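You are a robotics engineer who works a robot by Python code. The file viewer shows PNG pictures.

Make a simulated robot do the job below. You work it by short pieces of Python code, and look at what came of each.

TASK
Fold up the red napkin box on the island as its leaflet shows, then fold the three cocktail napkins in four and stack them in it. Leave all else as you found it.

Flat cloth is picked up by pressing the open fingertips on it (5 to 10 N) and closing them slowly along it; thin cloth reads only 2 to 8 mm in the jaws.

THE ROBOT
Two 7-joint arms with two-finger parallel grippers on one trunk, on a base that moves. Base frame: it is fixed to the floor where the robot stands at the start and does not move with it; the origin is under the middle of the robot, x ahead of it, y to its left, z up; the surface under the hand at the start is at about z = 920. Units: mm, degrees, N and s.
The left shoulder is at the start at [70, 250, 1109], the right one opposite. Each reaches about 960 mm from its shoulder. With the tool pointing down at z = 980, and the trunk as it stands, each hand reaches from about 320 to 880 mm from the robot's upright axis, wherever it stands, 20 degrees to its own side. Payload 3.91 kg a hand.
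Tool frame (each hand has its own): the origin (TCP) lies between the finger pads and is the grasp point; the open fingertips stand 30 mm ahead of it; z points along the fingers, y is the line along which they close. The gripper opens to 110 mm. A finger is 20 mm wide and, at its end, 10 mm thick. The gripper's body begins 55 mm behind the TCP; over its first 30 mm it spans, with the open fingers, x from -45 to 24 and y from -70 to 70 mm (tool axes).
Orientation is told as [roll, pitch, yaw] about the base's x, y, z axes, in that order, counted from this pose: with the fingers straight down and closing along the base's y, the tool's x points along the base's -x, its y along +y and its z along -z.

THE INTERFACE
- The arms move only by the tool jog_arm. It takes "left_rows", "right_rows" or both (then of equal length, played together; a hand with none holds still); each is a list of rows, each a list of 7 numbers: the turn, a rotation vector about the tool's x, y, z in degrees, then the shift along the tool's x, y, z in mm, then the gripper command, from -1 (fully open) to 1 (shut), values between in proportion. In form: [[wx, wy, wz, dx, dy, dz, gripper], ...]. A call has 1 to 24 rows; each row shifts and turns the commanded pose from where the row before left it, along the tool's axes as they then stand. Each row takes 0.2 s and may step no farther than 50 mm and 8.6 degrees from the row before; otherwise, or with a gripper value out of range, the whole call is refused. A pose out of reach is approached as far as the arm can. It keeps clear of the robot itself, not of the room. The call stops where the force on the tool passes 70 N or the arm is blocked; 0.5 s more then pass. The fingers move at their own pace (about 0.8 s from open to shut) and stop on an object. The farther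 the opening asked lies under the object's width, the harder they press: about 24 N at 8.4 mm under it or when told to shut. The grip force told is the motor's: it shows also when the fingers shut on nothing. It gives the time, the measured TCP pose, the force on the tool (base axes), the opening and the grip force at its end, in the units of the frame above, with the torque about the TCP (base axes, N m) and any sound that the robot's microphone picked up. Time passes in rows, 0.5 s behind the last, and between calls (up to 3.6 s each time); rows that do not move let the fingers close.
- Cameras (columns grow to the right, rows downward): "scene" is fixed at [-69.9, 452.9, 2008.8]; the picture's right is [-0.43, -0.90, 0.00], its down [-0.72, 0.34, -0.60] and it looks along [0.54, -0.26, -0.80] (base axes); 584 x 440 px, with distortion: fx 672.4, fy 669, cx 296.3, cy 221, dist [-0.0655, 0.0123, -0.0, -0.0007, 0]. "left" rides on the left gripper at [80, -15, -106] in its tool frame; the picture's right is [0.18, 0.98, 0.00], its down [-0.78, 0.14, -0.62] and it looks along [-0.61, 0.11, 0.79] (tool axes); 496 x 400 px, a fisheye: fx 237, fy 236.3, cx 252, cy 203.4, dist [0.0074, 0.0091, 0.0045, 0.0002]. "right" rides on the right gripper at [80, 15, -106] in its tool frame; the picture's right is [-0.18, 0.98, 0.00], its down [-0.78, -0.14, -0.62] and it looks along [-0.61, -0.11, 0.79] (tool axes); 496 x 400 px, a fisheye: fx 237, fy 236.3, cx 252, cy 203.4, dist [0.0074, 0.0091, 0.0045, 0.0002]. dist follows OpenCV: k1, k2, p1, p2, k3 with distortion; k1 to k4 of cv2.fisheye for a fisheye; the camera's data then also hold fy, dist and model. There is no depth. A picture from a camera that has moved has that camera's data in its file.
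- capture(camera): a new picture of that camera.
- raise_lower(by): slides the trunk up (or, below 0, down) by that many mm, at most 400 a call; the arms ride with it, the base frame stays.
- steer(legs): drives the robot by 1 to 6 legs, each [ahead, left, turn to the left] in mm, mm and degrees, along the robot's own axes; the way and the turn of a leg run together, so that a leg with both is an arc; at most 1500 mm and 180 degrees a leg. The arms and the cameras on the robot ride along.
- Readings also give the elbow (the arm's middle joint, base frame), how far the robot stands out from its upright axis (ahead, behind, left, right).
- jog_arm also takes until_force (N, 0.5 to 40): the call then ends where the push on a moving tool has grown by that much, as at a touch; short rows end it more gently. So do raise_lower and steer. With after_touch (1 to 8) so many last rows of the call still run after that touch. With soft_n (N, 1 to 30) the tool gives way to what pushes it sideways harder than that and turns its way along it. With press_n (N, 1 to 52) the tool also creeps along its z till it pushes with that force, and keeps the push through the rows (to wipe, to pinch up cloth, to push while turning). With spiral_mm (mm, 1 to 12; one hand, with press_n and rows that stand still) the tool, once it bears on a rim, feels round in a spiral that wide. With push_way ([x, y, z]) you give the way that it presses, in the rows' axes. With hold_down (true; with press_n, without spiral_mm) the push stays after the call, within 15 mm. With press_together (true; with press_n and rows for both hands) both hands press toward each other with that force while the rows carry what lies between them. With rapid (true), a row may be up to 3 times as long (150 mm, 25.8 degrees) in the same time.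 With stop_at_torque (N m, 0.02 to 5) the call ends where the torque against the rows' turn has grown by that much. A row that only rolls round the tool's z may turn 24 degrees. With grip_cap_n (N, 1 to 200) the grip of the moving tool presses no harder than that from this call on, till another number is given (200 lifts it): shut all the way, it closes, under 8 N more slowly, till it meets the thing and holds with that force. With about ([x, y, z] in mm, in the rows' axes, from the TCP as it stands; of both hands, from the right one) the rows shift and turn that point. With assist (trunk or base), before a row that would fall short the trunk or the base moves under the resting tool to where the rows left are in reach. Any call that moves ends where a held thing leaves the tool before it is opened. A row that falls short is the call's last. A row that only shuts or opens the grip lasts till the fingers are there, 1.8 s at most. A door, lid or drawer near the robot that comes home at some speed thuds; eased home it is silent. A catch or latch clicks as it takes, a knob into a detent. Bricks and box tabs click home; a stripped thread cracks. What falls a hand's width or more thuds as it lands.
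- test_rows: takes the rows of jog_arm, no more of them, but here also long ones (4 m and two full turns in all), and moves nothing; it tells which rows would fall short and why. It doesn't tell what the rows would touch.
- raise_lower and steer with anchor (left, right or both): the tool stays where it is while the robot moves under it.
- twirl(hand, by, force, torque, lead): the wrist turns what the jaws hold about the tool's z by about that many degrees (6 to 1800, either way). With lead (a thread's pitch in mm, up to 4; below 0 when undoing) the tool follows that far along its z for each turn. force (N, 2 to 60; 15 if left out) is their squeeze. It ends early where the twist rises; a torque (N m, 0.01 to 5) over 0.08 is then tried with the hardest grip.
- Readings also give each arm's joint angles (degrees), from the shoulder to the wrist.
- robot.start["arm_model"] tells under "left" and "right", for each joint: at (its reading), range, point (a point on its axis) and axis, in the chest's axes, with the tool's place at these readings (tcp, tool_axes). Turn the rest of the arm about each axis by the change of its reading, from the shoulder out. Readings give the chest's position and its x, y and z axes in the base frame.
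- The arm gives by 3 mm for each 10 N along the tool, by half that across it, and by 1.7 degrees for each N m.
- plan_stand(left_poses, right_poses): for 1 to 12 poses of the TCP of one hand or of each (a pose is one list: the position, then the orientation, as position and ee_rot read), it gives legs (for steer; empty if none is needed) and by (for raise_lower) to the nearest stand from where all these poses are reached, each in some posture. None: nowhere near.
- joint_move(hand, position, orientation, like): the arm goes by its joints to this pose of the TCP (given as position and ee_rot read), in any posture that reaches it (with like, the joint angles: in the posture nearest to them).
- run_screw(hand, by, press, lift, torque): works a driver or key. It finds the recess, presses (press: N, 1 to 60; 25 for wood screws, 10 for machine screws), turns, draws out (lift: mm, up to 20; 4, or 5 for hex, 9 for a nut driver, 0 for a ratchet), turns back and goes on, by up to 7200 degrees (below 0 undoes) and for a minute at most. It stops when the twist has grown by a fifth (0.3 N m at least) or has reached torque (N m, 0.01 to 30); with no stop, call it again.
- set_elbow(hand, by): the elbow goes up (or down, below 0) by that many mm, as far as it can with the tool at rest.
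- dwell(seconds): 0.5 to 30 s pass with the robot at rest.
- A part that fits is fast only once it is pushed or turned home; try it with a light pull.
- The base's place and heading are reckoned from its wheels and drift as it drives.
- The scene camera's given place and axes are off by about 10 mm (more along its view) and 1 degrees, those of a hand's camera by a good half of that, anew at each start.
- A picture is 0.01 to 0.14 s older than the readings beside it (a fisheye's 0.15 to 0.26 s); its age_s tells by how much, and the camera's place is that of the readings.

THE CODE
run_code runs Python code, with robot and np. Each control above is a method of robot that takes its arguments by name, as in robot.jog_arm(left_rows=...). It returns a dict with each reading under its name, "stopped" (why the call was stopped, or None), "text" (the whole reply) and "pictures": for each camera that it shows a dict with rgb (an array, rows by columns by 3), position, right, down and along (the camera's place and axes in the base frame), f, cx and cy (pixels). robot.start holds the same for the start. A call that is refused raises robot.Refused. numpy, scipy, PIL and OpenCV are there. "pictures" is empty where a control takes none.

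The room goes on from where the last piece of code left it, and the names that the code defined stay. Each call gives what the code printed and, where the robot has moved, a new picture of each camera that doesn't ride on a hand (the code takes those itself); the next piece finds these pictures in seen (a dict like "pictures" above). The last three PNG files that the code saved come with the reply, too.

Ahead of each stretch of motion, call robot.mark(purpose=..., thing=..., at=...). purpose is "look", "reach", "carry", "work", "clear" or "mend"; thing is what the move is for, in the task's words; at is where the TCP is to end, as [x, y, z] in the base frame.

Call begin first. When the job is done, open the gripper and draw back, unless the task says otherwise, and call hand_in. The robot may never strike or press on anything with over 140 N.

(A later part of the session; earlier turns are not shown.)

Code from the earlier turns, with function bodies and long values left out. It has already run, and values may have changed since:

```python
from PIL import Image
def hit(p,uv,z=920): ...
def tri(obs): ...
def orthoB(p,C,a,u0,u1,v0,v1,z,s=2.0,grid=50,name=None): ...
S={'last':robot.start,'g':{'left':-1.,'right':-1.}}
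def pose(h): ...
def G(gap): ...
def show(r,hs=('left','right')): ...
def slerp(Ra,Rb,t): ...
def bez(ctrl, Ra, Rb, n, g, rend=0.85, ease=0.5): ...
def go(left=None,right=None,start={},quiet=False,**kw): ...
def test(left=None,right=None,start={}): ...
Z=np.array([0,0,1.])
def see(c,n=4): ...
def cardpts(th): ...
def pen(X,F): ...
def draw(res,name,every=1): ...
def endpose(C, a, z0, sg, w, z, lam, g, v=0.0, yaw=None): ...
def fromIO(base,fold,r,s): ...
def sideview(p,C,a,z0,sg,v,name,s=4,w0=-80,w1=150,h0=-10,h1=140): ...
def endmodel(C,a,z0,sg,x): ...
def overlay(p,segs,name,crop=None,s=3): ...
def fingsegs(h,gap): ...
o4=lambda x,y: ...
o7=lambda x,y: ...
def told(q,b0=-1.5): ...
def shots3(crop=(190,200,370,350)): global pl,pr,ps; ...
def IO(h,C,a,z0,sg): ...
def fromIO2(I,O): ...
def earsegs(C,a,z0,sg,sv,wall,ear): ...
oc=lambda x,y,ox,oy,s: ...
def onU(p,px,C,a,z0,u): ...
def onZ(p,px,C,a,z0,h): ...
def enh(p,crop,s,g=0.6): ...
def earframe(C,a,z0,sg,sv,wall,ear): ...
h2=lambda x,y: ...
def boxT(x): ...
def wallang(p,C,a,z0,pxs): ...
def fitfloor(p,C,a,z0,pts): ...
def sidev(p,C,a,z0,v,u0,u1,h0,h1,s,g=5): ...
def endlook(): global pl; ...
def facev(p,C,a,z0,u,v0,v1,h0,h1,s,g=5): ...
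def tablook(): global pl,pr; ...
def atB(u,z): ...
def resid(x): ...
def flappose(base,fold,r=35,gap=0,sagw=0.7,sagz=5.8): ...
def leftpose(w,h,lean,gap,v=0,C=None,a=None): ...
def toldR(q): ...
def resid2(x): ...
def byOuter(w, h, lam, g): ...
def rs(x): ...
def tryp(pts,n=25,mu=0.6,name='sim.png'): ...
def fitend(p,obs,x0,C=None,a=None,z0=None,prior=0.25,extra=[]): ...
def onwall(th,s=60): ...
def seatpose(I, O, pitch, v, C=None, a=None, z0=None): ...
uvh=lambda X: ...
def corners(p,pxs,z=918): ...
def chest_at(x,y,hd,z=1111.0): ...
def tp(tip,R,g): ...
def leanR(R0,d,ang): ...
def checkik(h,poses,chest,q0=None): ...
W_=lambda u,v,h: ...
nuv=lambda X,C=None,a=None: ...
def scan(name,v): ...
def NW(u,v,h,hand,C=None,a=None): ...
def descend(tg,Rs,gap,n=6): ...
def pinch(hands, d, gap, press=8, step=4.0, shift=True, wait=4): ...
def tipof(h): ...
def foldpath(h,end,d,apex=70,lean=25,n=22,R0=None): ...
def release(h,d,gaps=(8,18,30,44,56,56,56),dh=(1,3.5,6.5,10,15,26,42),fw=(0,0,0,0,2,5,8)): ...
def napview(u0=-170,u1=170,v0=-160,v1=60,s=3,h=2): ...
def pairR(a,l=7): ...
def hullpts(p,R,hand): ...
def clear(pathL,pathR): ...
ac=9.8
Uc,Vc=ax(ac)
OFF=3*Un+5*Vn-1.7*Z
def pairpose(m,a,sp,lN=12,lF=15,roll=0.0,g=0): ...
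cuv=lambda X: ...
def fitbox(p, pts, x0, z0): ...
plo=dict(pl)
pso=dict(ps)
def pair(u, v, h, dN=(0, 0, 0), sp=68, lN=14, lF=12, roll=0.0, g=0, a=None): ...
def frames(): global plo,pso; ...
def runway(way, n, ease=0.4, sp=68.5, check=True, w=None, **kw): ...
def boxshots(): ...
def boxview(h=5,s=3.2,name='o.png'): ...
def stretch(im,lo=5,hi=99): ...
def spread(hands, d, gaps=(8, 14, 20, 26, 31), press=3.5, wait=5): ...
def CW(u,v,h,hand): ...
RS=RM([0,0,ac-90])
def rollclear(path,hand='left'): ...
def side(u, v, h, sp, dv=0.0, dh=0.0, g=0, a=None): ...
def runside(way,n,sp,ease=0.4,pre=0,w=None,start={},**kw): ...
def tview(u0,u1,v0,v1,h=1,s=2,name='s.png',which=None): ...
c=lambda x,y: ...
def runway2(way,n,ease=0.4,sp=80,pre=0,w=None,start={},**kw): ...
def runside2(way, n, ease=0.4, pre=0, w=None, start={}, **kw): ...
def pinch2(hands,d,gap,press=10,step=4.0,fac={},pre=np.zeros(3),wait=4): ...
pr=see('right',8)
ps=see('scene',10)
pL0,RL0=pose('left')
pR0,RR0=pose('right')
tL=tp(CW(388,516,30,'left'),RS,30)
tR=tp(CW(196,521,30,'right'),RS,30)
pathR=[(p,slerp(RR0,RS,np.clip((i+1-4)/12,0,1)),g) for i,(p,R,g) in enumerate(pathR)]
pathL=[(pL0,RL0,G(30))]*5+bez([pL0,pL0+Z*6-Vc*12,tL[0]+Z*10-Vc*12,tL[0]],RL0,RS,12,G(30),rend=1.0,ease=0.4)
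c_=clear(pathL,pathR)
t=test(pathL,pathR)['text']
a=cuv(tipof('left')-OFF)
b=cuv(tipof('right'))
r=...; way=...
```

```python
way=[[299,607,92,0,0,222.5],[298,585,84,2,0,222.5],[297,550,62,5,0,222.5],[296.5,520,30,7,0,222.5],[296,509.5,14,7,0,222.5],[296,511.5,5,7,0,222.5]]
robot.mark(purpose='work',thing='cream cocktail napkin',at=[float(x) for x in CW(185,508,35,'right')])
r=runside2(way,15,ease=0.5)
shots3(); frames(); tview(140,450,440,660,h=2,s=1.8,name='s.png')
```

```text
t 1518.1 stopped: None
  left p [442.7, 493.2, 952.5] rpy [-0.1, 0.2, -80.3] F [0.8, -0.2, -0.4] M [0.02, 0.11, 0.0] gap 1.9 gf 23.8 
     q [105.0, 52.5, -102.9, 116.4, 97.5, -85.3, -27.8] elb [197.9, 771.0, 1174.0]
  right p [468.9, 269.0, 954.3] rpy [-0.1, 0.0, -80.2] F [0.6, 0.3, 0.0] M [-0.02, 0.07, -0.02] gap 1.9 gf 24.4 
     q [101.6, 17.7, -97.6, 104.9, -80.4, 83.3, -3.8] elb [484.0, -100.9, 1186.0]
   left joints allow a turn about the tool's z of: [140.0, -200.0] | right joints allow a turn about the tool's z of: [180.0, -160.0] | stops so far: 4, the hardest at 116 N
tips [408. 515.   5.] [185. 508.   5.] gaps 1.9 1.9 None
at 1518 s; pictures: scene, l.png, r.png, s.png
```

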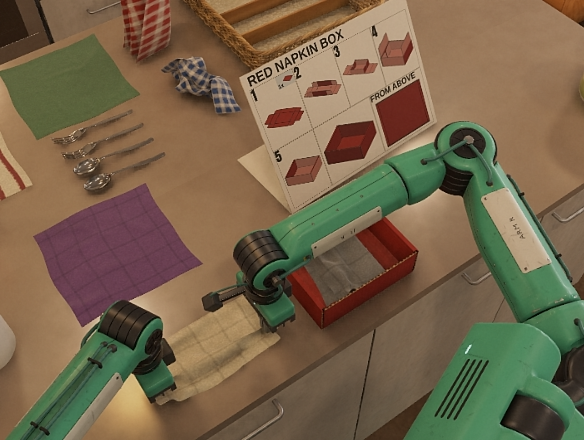

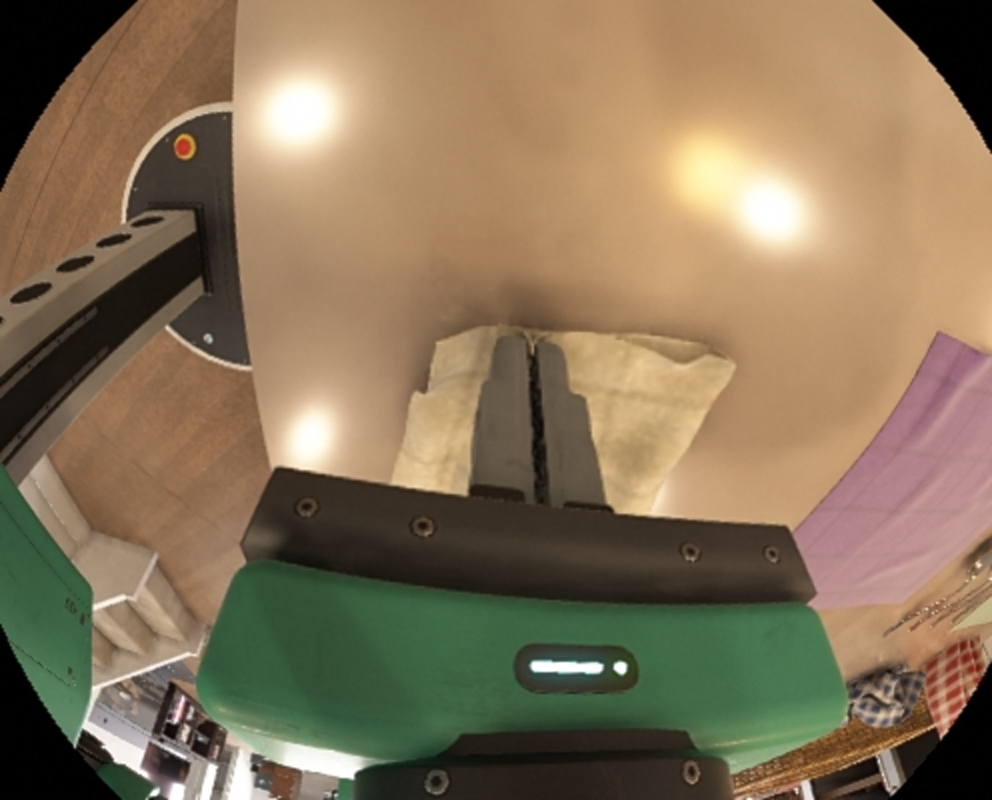

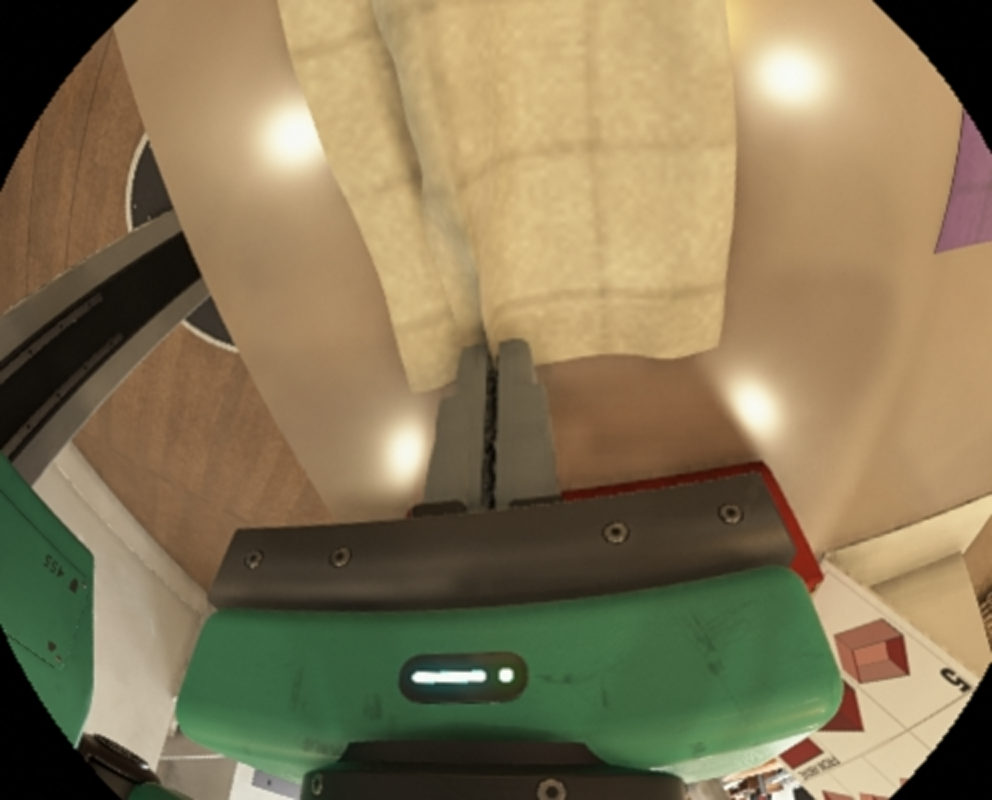

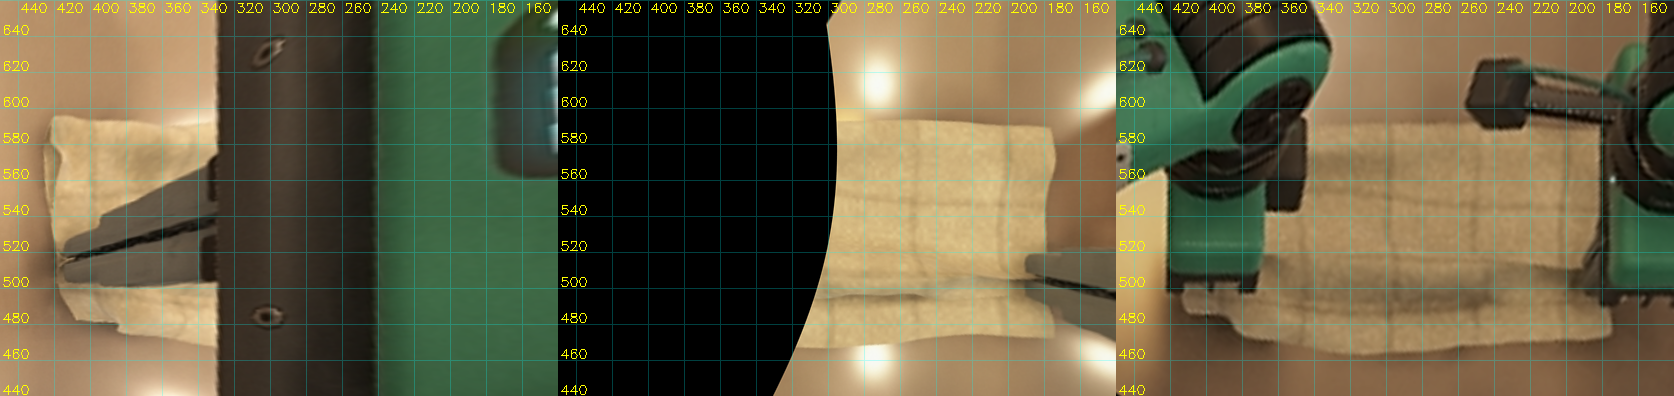

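```python
r=spread(['left','right'],-Vc,gaps=(8,13,18,23,28,31),press=5,wait=4)
pL0,_=pose('left'); pR0,_=pose('right')
lN,lF,spc=2.5,12.5,82
tL,tR=pair(385,538,36,sp=spc,lN=lN,lF=lF,g=46)
upL=[(pL0+Z*d,RS,G(32)) for d in (10,26)]; upR=[(pR0+Z*d,RS,G(32)) for d in (10,26)]
pathL=upL+bez([pL0+Z*26,pL0+Z*48-Vc*18,tL[0]+Z*14-Vc*18,tL[0]],RS,tL[1],12,G(46),rend=0.92,ease=0.4); pathL+=[pathL[-1]]*5
pathR=upR+bez([pR0+Z*26,pR0+Z*55+Uc*20+Vc*70,tR[0]+Z*25-Uc*60+Vc*45,tR[0]],RS,tR[1],17,G(46),rend=0.68,ease=0.5)
c_=clear(pathL,pathR); print(c_); t=test(pathL,pathR)['text']
if min(c_)>=9 and 'every row is in reach' in t:
    robot.mark(purpose='reach',thing='cream cocktail napkin',at=[float(x) for x in tR[0]-Z*30])
    go(pathL,pathR,quiet=True); shots3(); frames()
    print(np.round(cuv(tipof('left')-OFF)),np.round(cuv(tipof('right'))))
    tview(330,450,450,620,h=2,s=4,name='s.png',which=(plo,pr))
```

```text
t 1520.6 stopped: None
  left p [429.3, 490.9, 949.9] rpy [0.2, 0.0, -80.3] F [2.4, 0.0, 4.5] M [0.01, 0.18, 0.01] gap 30.6 gf 0.1 
     q [104.7, 53.7, -102.7, 119.0, 96.8, -85.0, -26.3] elb [192.0, 775.0, 1171.0]
  right p [455.0, 266.6, 951.2] rpy [0.2, 0.2, -80.5] F [2.0, 0.0, 4.7] M [0.0, 0.12, -0.02] gap 30.4 gf 0.0 
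     q [101.5, 18.0, -97.6, 107.4, -81.1, 82.6, -1.2] elb [484.1, -102.1, 1185.2]
   left joints allow a turn about the tool's z of: [140.0, -200.0] | right joints allow a turn about the tool's z of: [210.0, -170.0] | stops so far: 4, the hardest at 116 N
[76, 76, 72, 74, 80, 75, 68, 61, 52, 38, 31, 31, 37, 33, 26, 23, 19, 15, 11]
every row is in reach
[385. 496.  34.] [385. 578.  33.]
at 1525 s; pictures: scene, l.png, r.png, s.png
```

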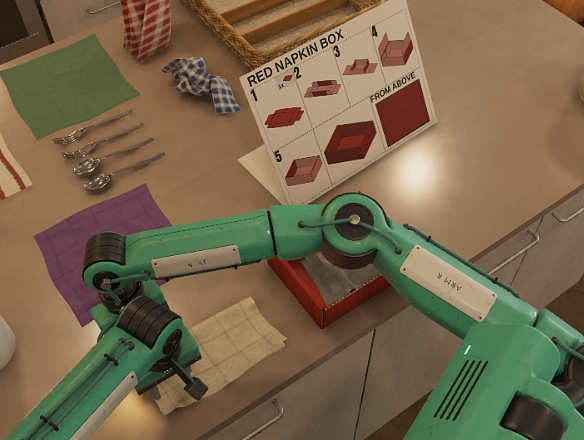

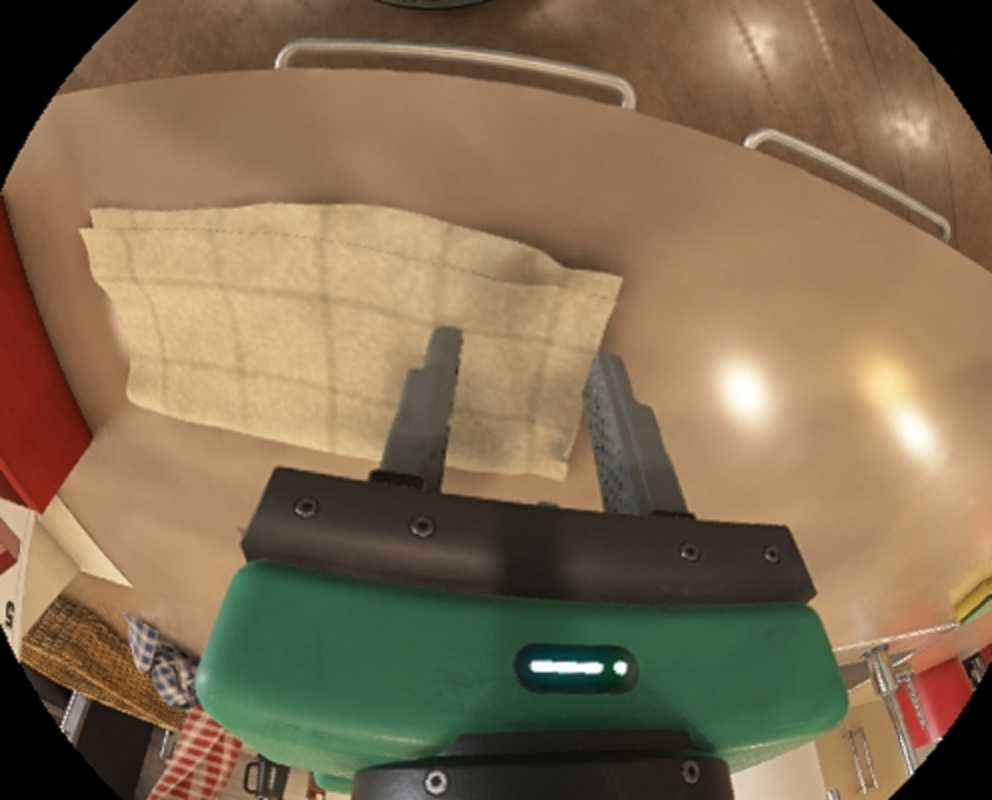

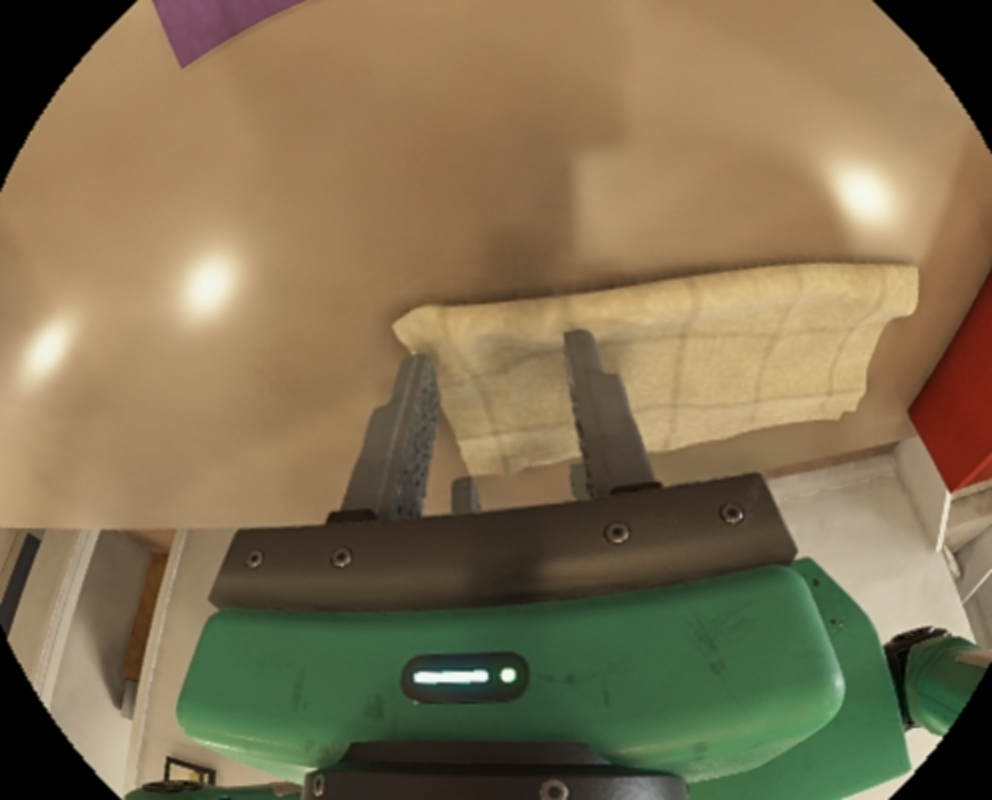

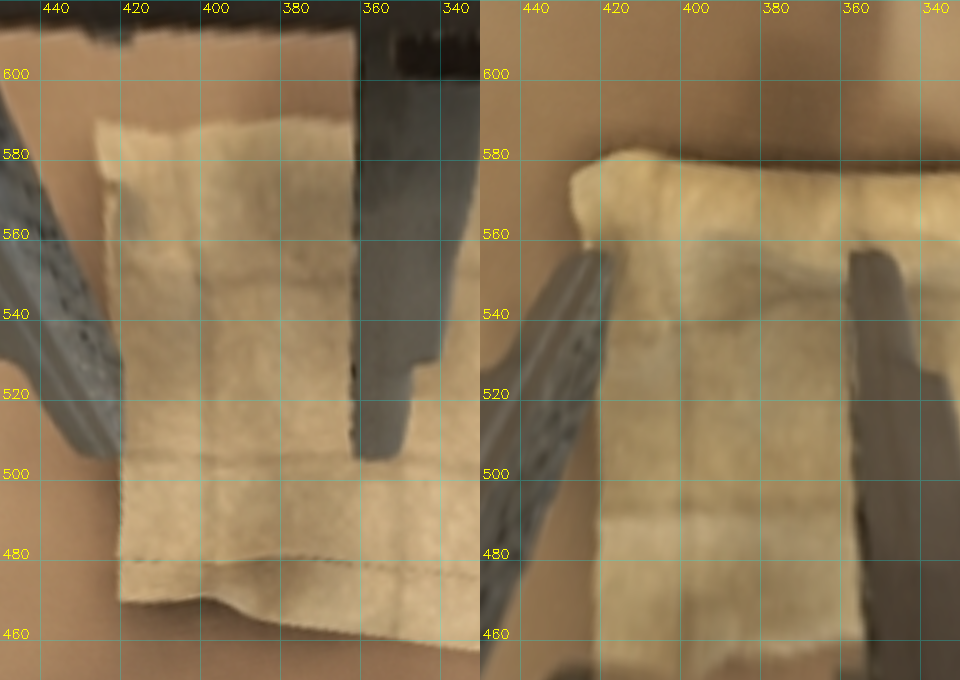

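```python
spc=86
tL,tR=pair(386,528,7,dN=(-1,0,0),sp=spc,lN=lN,lF=lF,g=46)
descend({'left':tL[0]+30*tL[1][:,2],'right':tR[0]+30*tR[1][:,2]},{'left':tL[1],'right':tR[1]},46,n=4)
def pinch3(hands,d,gap,press=10,step=4.0,wait=4,tail=4):
    a={}; gs=list(np.arange(gap-step,5.9,-step))+[0]
    for h in hands:
        p,R=pose(h); rows=[[0,0,0,0,0,0,G(gap)]]*wait; g0=gap
        for g in gs:
            s=R.T@(np.array(d)*(g0-max(g,3))/2); g0=max(g,3); rows.append([0,0,0,*[float(x) for x in s],G(g)])
        rows+=[[0,0,0,0,0,0,1.0]]*tail; a[h+'_rows']=rows; S['g'][h]=1.0
    r=robot.jog_arm(**a,press_n=press); S['last']=r; show(r); return r
r=pinch3(['left','right'],-Uc,46,10)
a=cuv(tipof('left')-OFF); b=cuv(tipof('right')); print(np.round(a,1),np.round(b,1))
pl=see('left',8);pr=see('right',8);ps=see('scene',8);frames()
Image.fromarray(enh(pl,(190,125,335,235),8,1.2)).save('l.png'); Image.fromarray(enh(pr,(185,130,315,235),8,1.2)).save('r.png')
Image.fromarray(enh(ps,(135,350,215,425),12,0.9)).save('s.png')
```

```text
t 1530.1 stopped: None
  left p [419.6, 445.4, 949.9] rpy [0.0, -3.0, 10.3] F [0.3, 2.2, 10.1] M [0.0, 0.13, 0.0] gap 2.9 gf 24.0 
     q [107.2, 48.7, -105.1, 122.9, 95.3, -81.3, 72.8] elb [218.0, 756.0, 1189.1]
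  right p [505.4, 458.0, 951.8] rpy [-0.4, -12.2, -170.3] F [-1.0, 1.6, 8.8] M [0.1, 0.15, -0.02] gap 2.9 gf 20.2 
     q [100.4, -12.5, -102.3, 57.6, -62.1, 87.5, 67.5] elb [448.0, 105.2, 1177.0]
   left joints allow a turn about the tool's z of: [170.0, -100.0] | right joints allow a turn about the tool's z of: [110.0, -160.0] | stops so far: 4, the hardest at 116 N
[364.6 485.8   2.6] [365.5 569.6   3.5]
at 1530 s; pictures: scene, l.png, r.png, s.png
```

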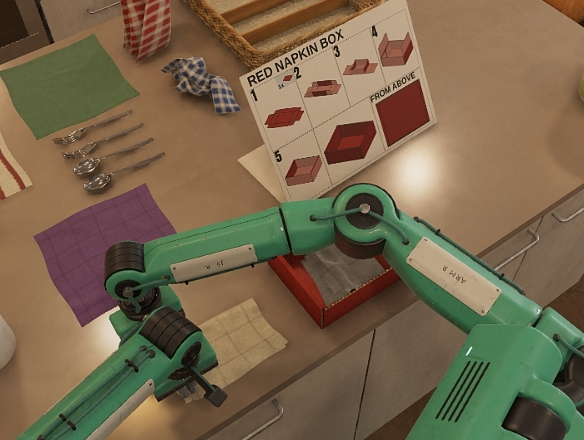

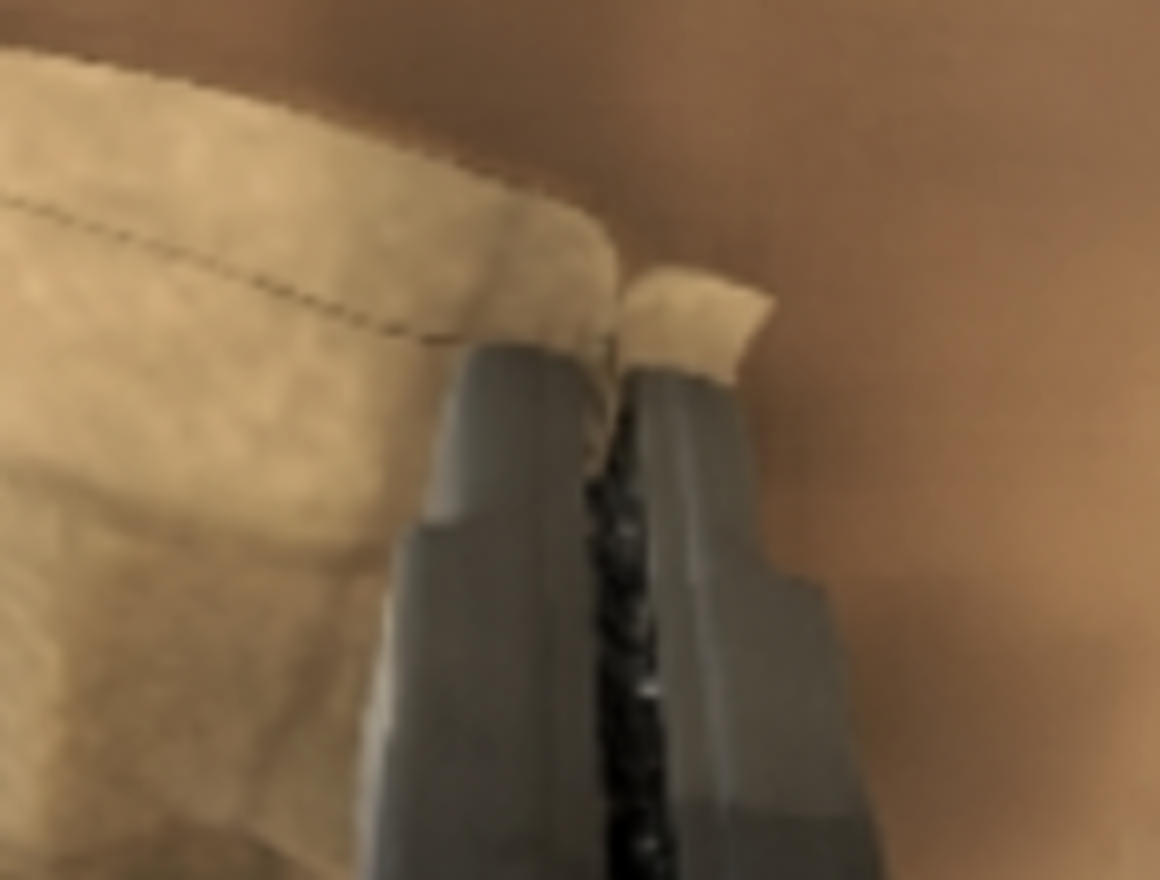

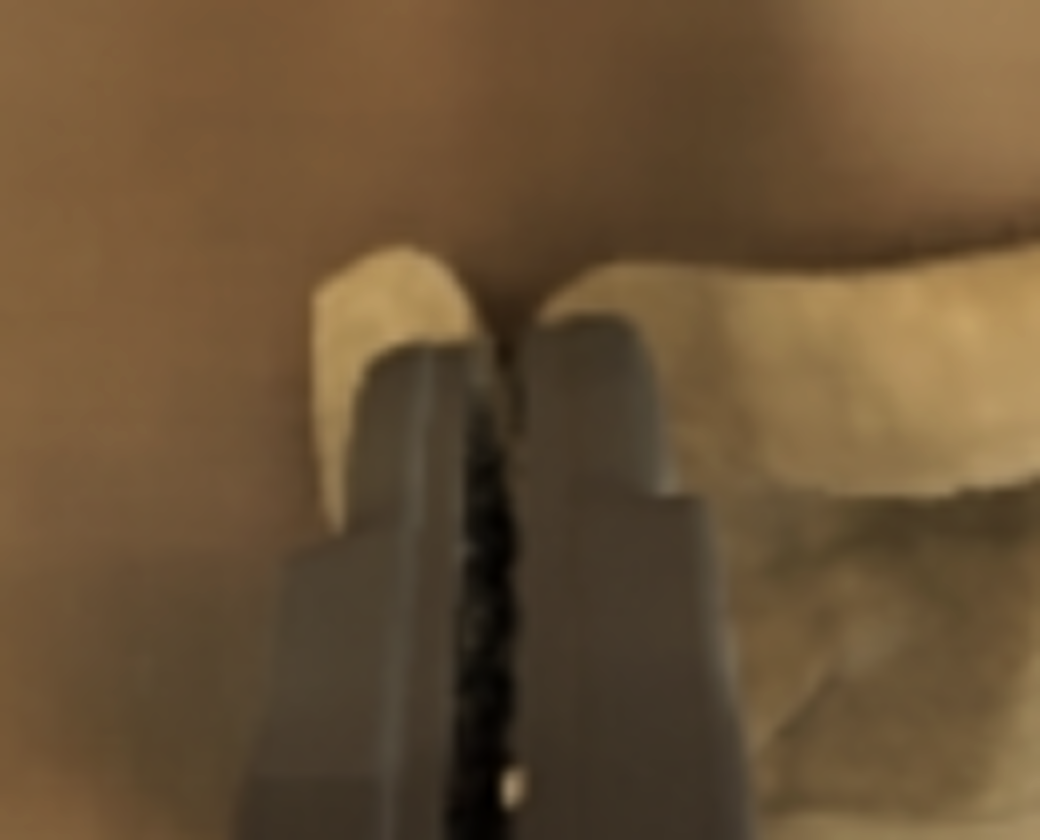

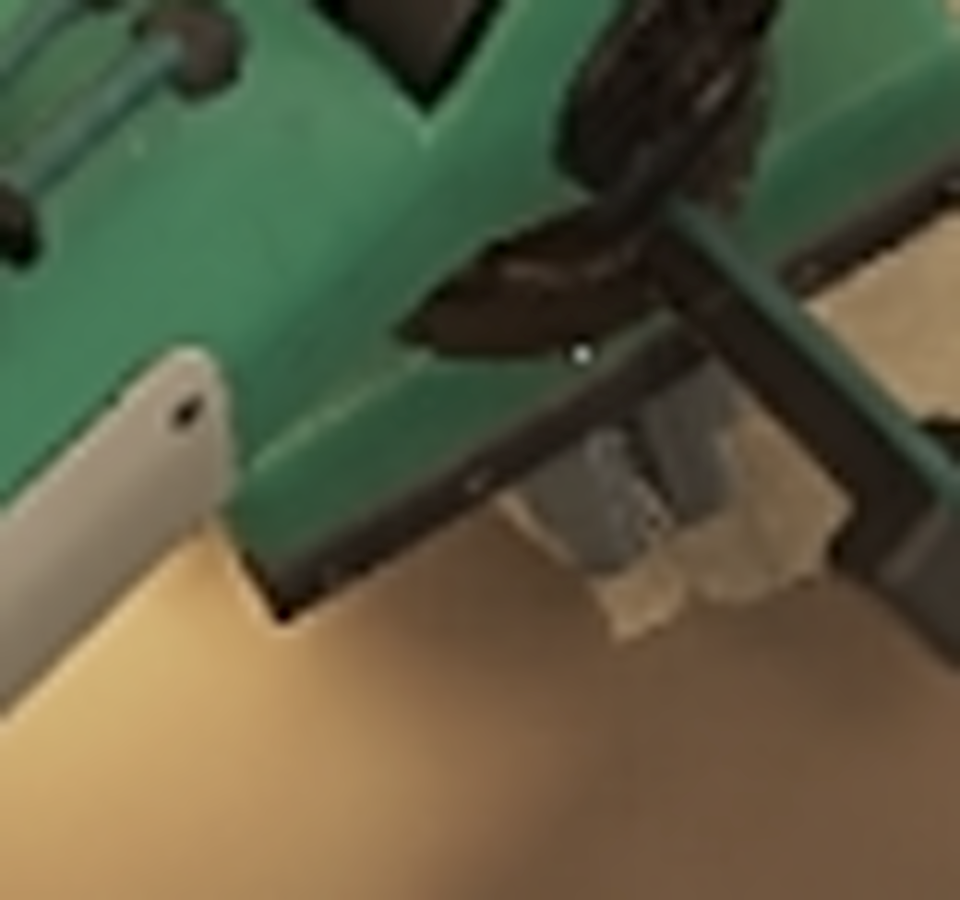

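```python
Lq=[2.5,12.5,0]
way=[[365,527.7,3,-1,0]+Lq,[364,528,30,-1,0]+Lq,[357,529,65,-1,0]+Lq]
robot.mark(purpose='carry',thing='cream cocktail napkin',at=[float(x) for x in CW(168,578,260,'right')])
r=runway2(way,6,ease=0.6,sp=84.5)
pl=see('left',8);pr=see('right',8);ps=see('scene',8);frames()
Image.fromarray(enh(pl,(150,95,335,235),6,1.1)).save('l.png'); Image.fromarray(enh(pr,(185,100,370,240),6,1.1)).save('r.png')
Image.fromarray(enh(ps,(125,320,235,425),9,0.9)).save('s.png')
```

```text
t 1531.9 stopped: None
  left p [422.6, 437.1, 1008.1] rpy [0.0, -2.1, 9.5] F [0.6, -0.2, -0.4] M [0.01, 0.08, 0.01] gap 2.9 gf 24.1 
     q [111.3, 47.3, -100.4, 120.7, 102.8, -86.8, 71.3] elb [219.0, 749.0, 1212.1]
  right p [508.6, 451.2, 1009.1] rpy [0.1, -12.6, -169.9] F [0.5, 0.3, -0.1] M [-0.03, 0.07, -0.04] gap 2.7 gf 20.4 
     q [104.7, -11.8, -99.5, 56.8, -59.8, 92.5, 67.0] elb [443.9, 99.9, 1205.9]
   left joints allow a turn about the tool's z of: [170.0, -100.0] | right joints allow a turn about the tool's z of: [110.0, -160.0] | stops so far: 4, the hardest at 116 N
tips [356. 487.  61.] [358. 571.  61.] 13
at 1532 s; pictures: scene, l.png, r.png, s.png
```

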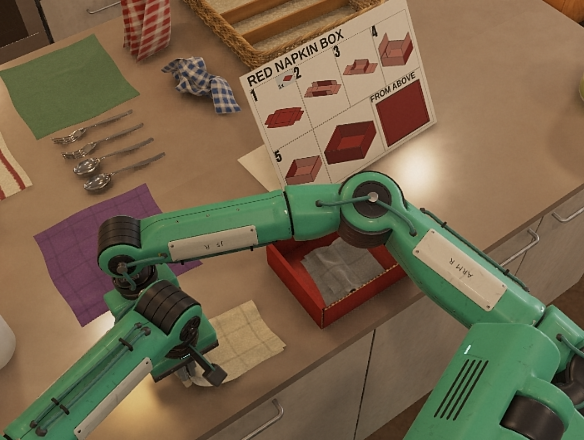

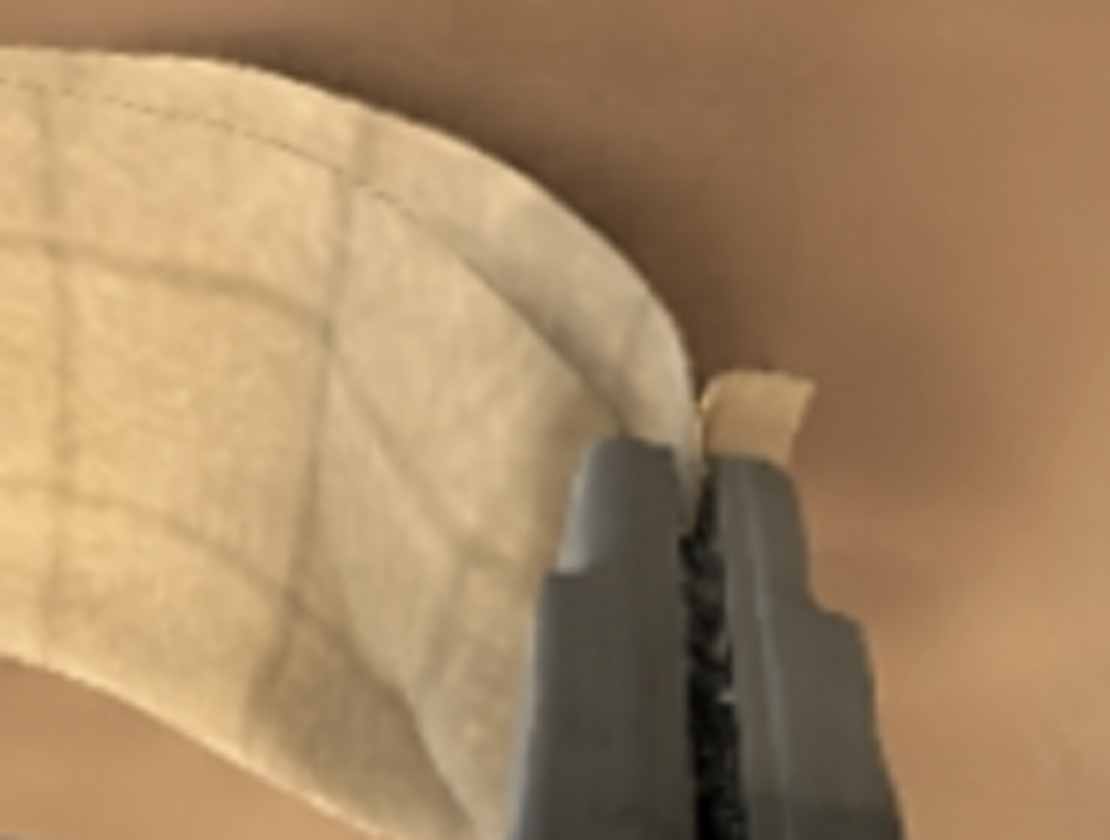

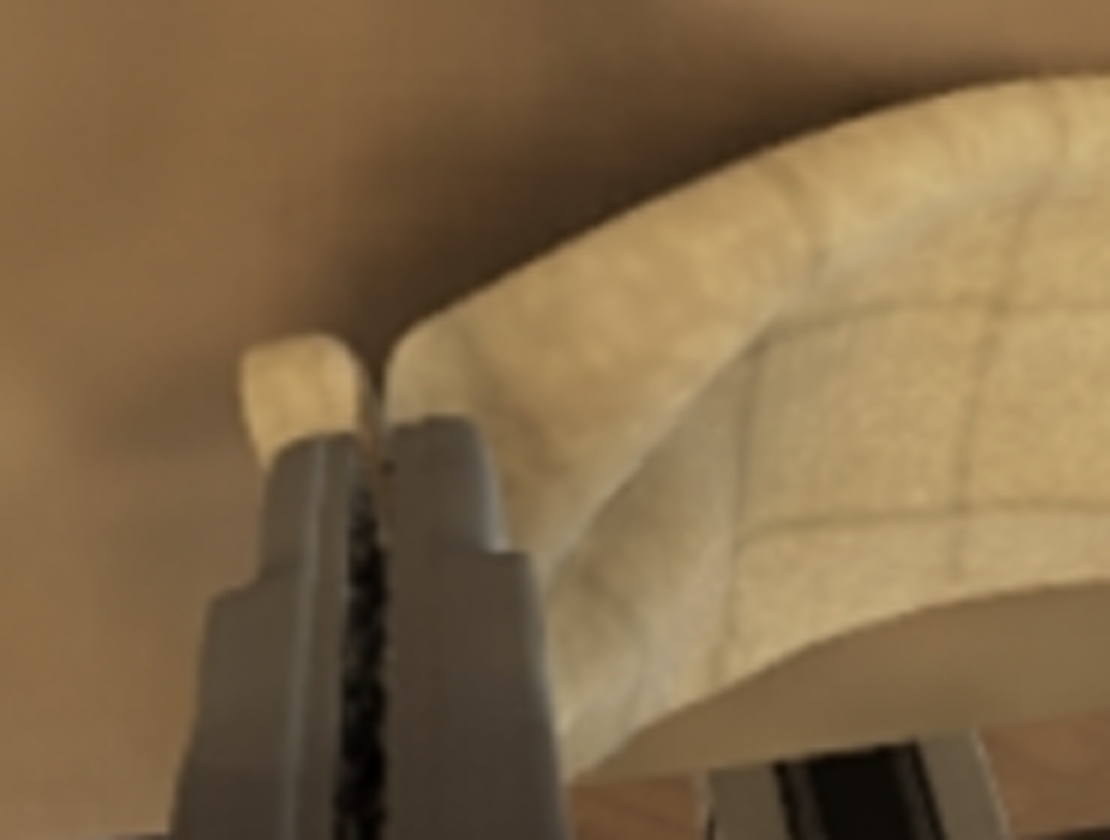

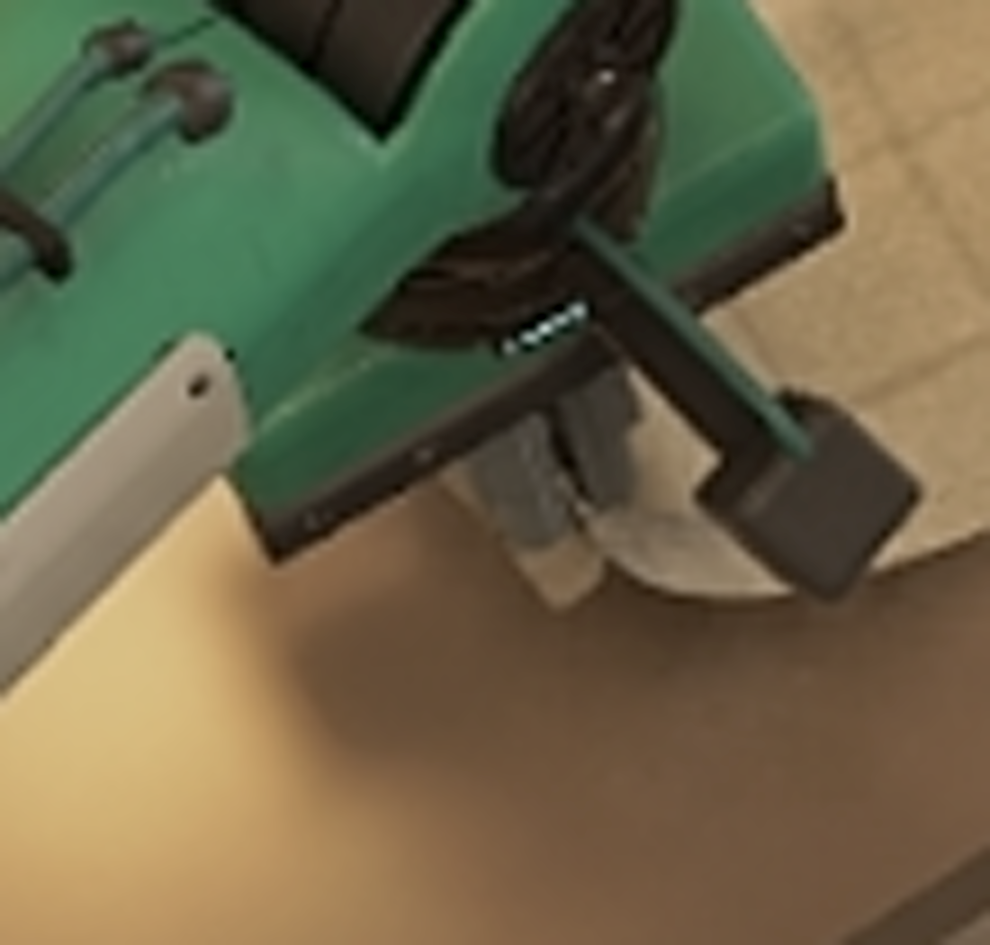

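```python
way=[[357,529,61,-1,0]+Lq,[326,531,130,-1,0]+Lq,[255,533,197,0,0]+Lq,[168,534,228,0,0]+Lq]
r=runway2(way,15,ease=0.6,sp=84.5)
shots3((190,170,400,350)); frames()
```

```text
t 1536.2 stopped: None
  left p [458.9, 253.3, 1174.8] rpy [0.0, -2.7, 9.9] F [0.6, -0.1, -0.3] M [0.0, 0.09, 0.01] gap 2.9 gf 23.8 
     q [123.5, 18.6, -91.3, 97.4, 119.9, -94.6, 79.6] elb [302.0, 590.1, 1323.1]
  right p [544.9, 263.6, 1175.4] rpy [0.2, -12.6, -170.4] F [0.4, 0.2, -0.1] M [-0.01, 0.06, -0.04] gap 2.7 gf 20.3 
     q [117.0, 12.3, -93.0, 72.7, -54.2, 106.0, 65.0] elb [450.9, -69.0, 1289.1]
   left joints allow a turn about the tool's z of: [170.0, -120.0] | right joints allow a turn about the tool's z of: [130.0, -160.0] | stops so far: 4, the hardest at 116 N
tips [169. 492. 228.] [167. 575. 227.] 13
at 1536 s; pictures: scene, l.png, r.png, s.png
```

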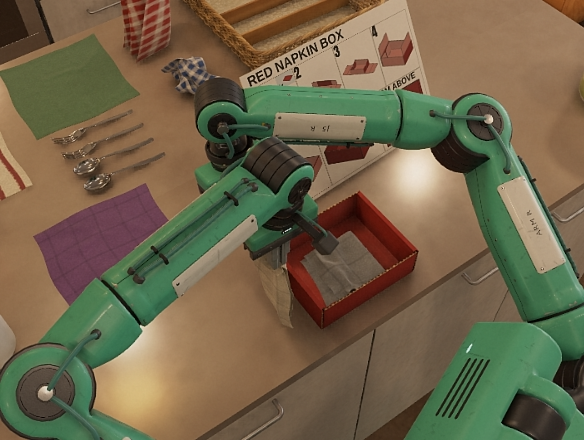

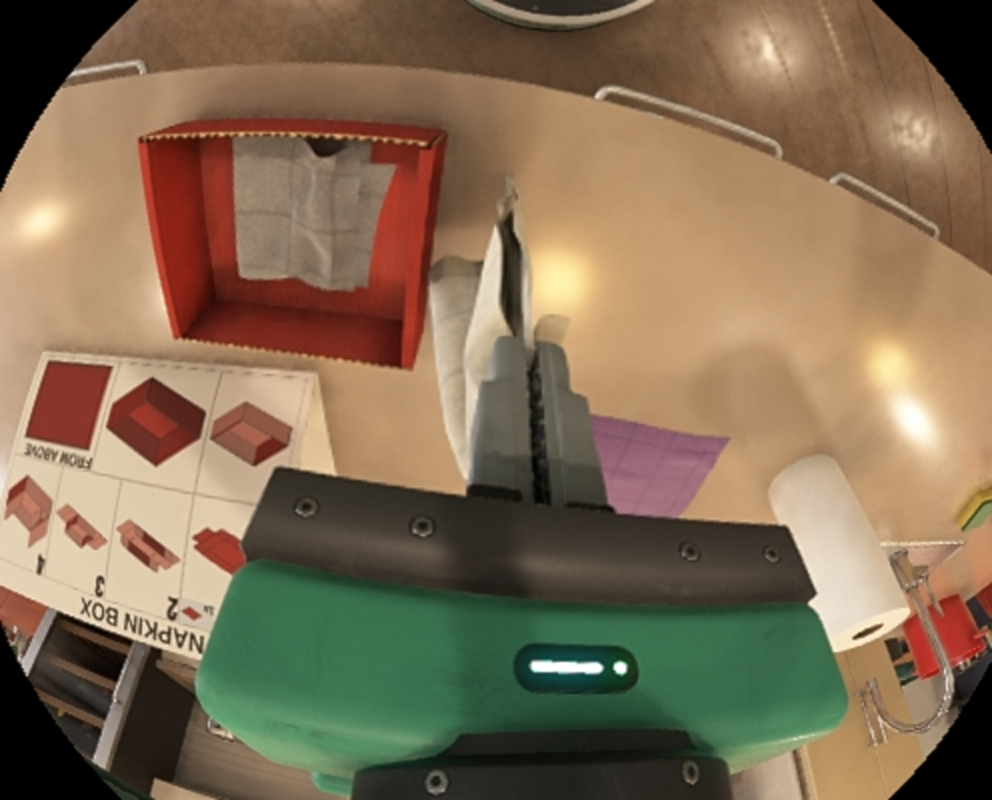

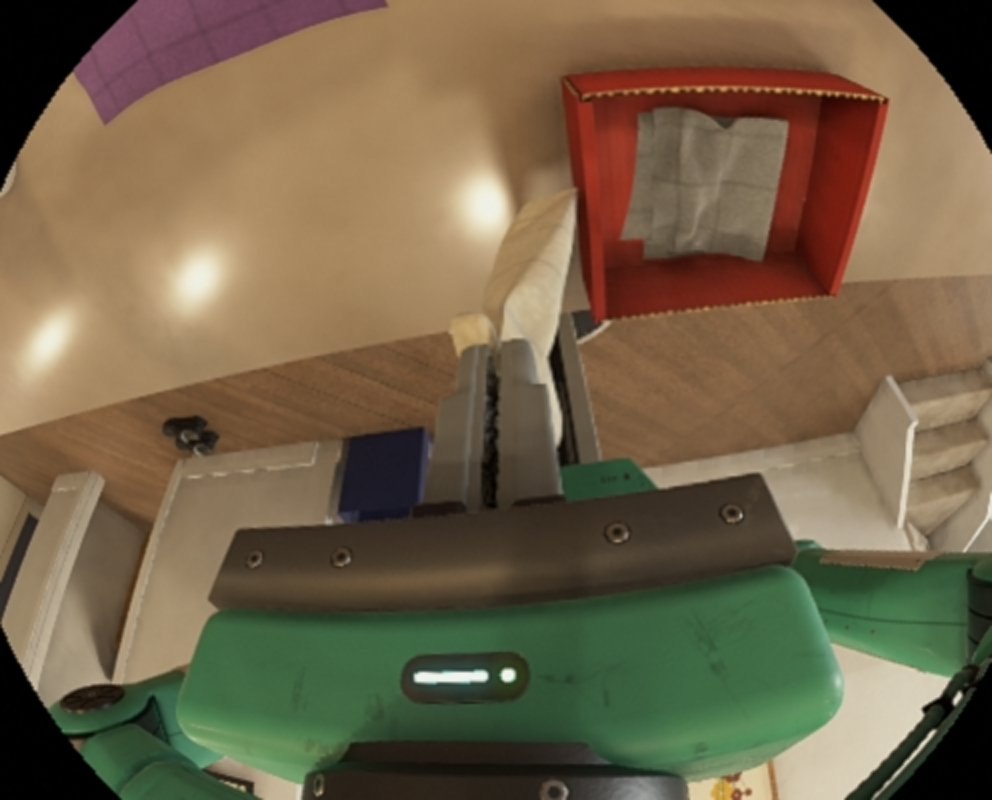

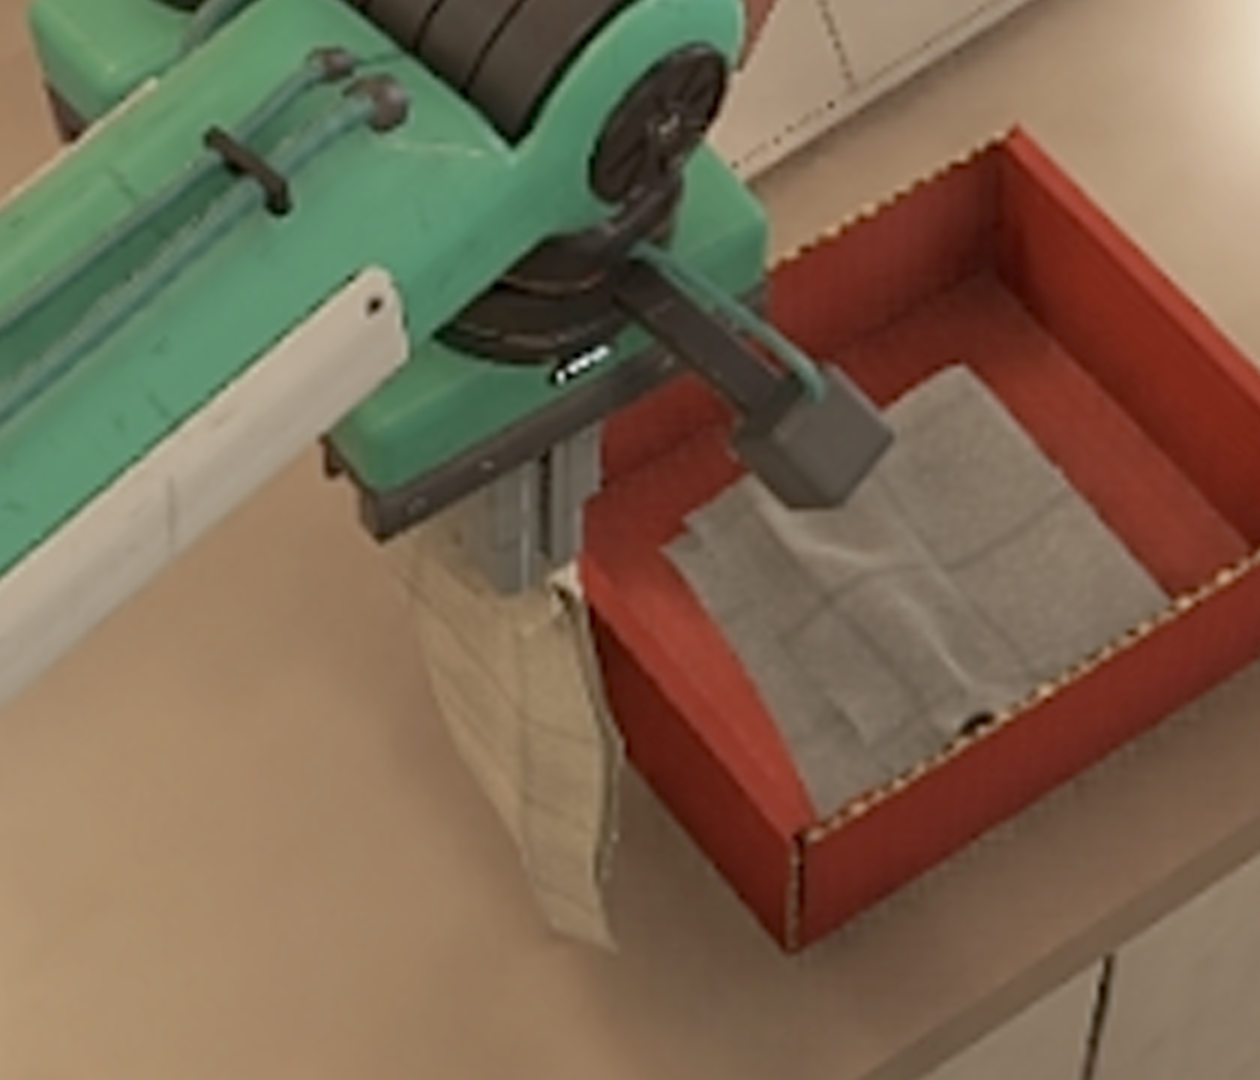

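```python
pl=see('left',8);pr=see('right',8);ps=see('scene',8);frames()
print('near corner',np.round(cuv(tri([(plo,[h2(510,175)]),(pso,[oc(618,950,190,170,6)])]))))
print('crease',np.round(cuv(tri([(plo,[h2(433,266)]),(pr,[h2(576,188)])]))))
for hh in (35,50): print(hh,[np.round(cuv(hit(plo,[h2(*q)],919+hh)))[:2].tolist() for q in [(510,175),(445,257),(432,270),(478,262)]],[np.round(cuv(hit(pr,[h2(*q)],919+hh)))[:2].tolist() for q in [(576,188),(550,195),(527,205)]])
Image.fromarray(enh(pl,(200,80,300,245),7,0.9)).save('l.png'); Image.fromarray(enh(pr,(215,80,315,235),7,0.9)).save('r.png')
```

```text
near corner [156. 468.  30.]
crease [112. 547.  38.]
35 [[157.0, 470.0], [121.0, 540.0], [113.0, 552.0], [146.0, 540.0]] [[110.0, 546.0], [128.0, 543.0], [145.0, 538.0]]
50 [[157.0, 467.0], [122.0, 533.0], [114.0, 545.0], [146.0, 533.0]] [[111.0, 552.0], [129.0, 550.0], [146.0, 545.0]]
at 1537 s; pictures: l.png, r.png
```

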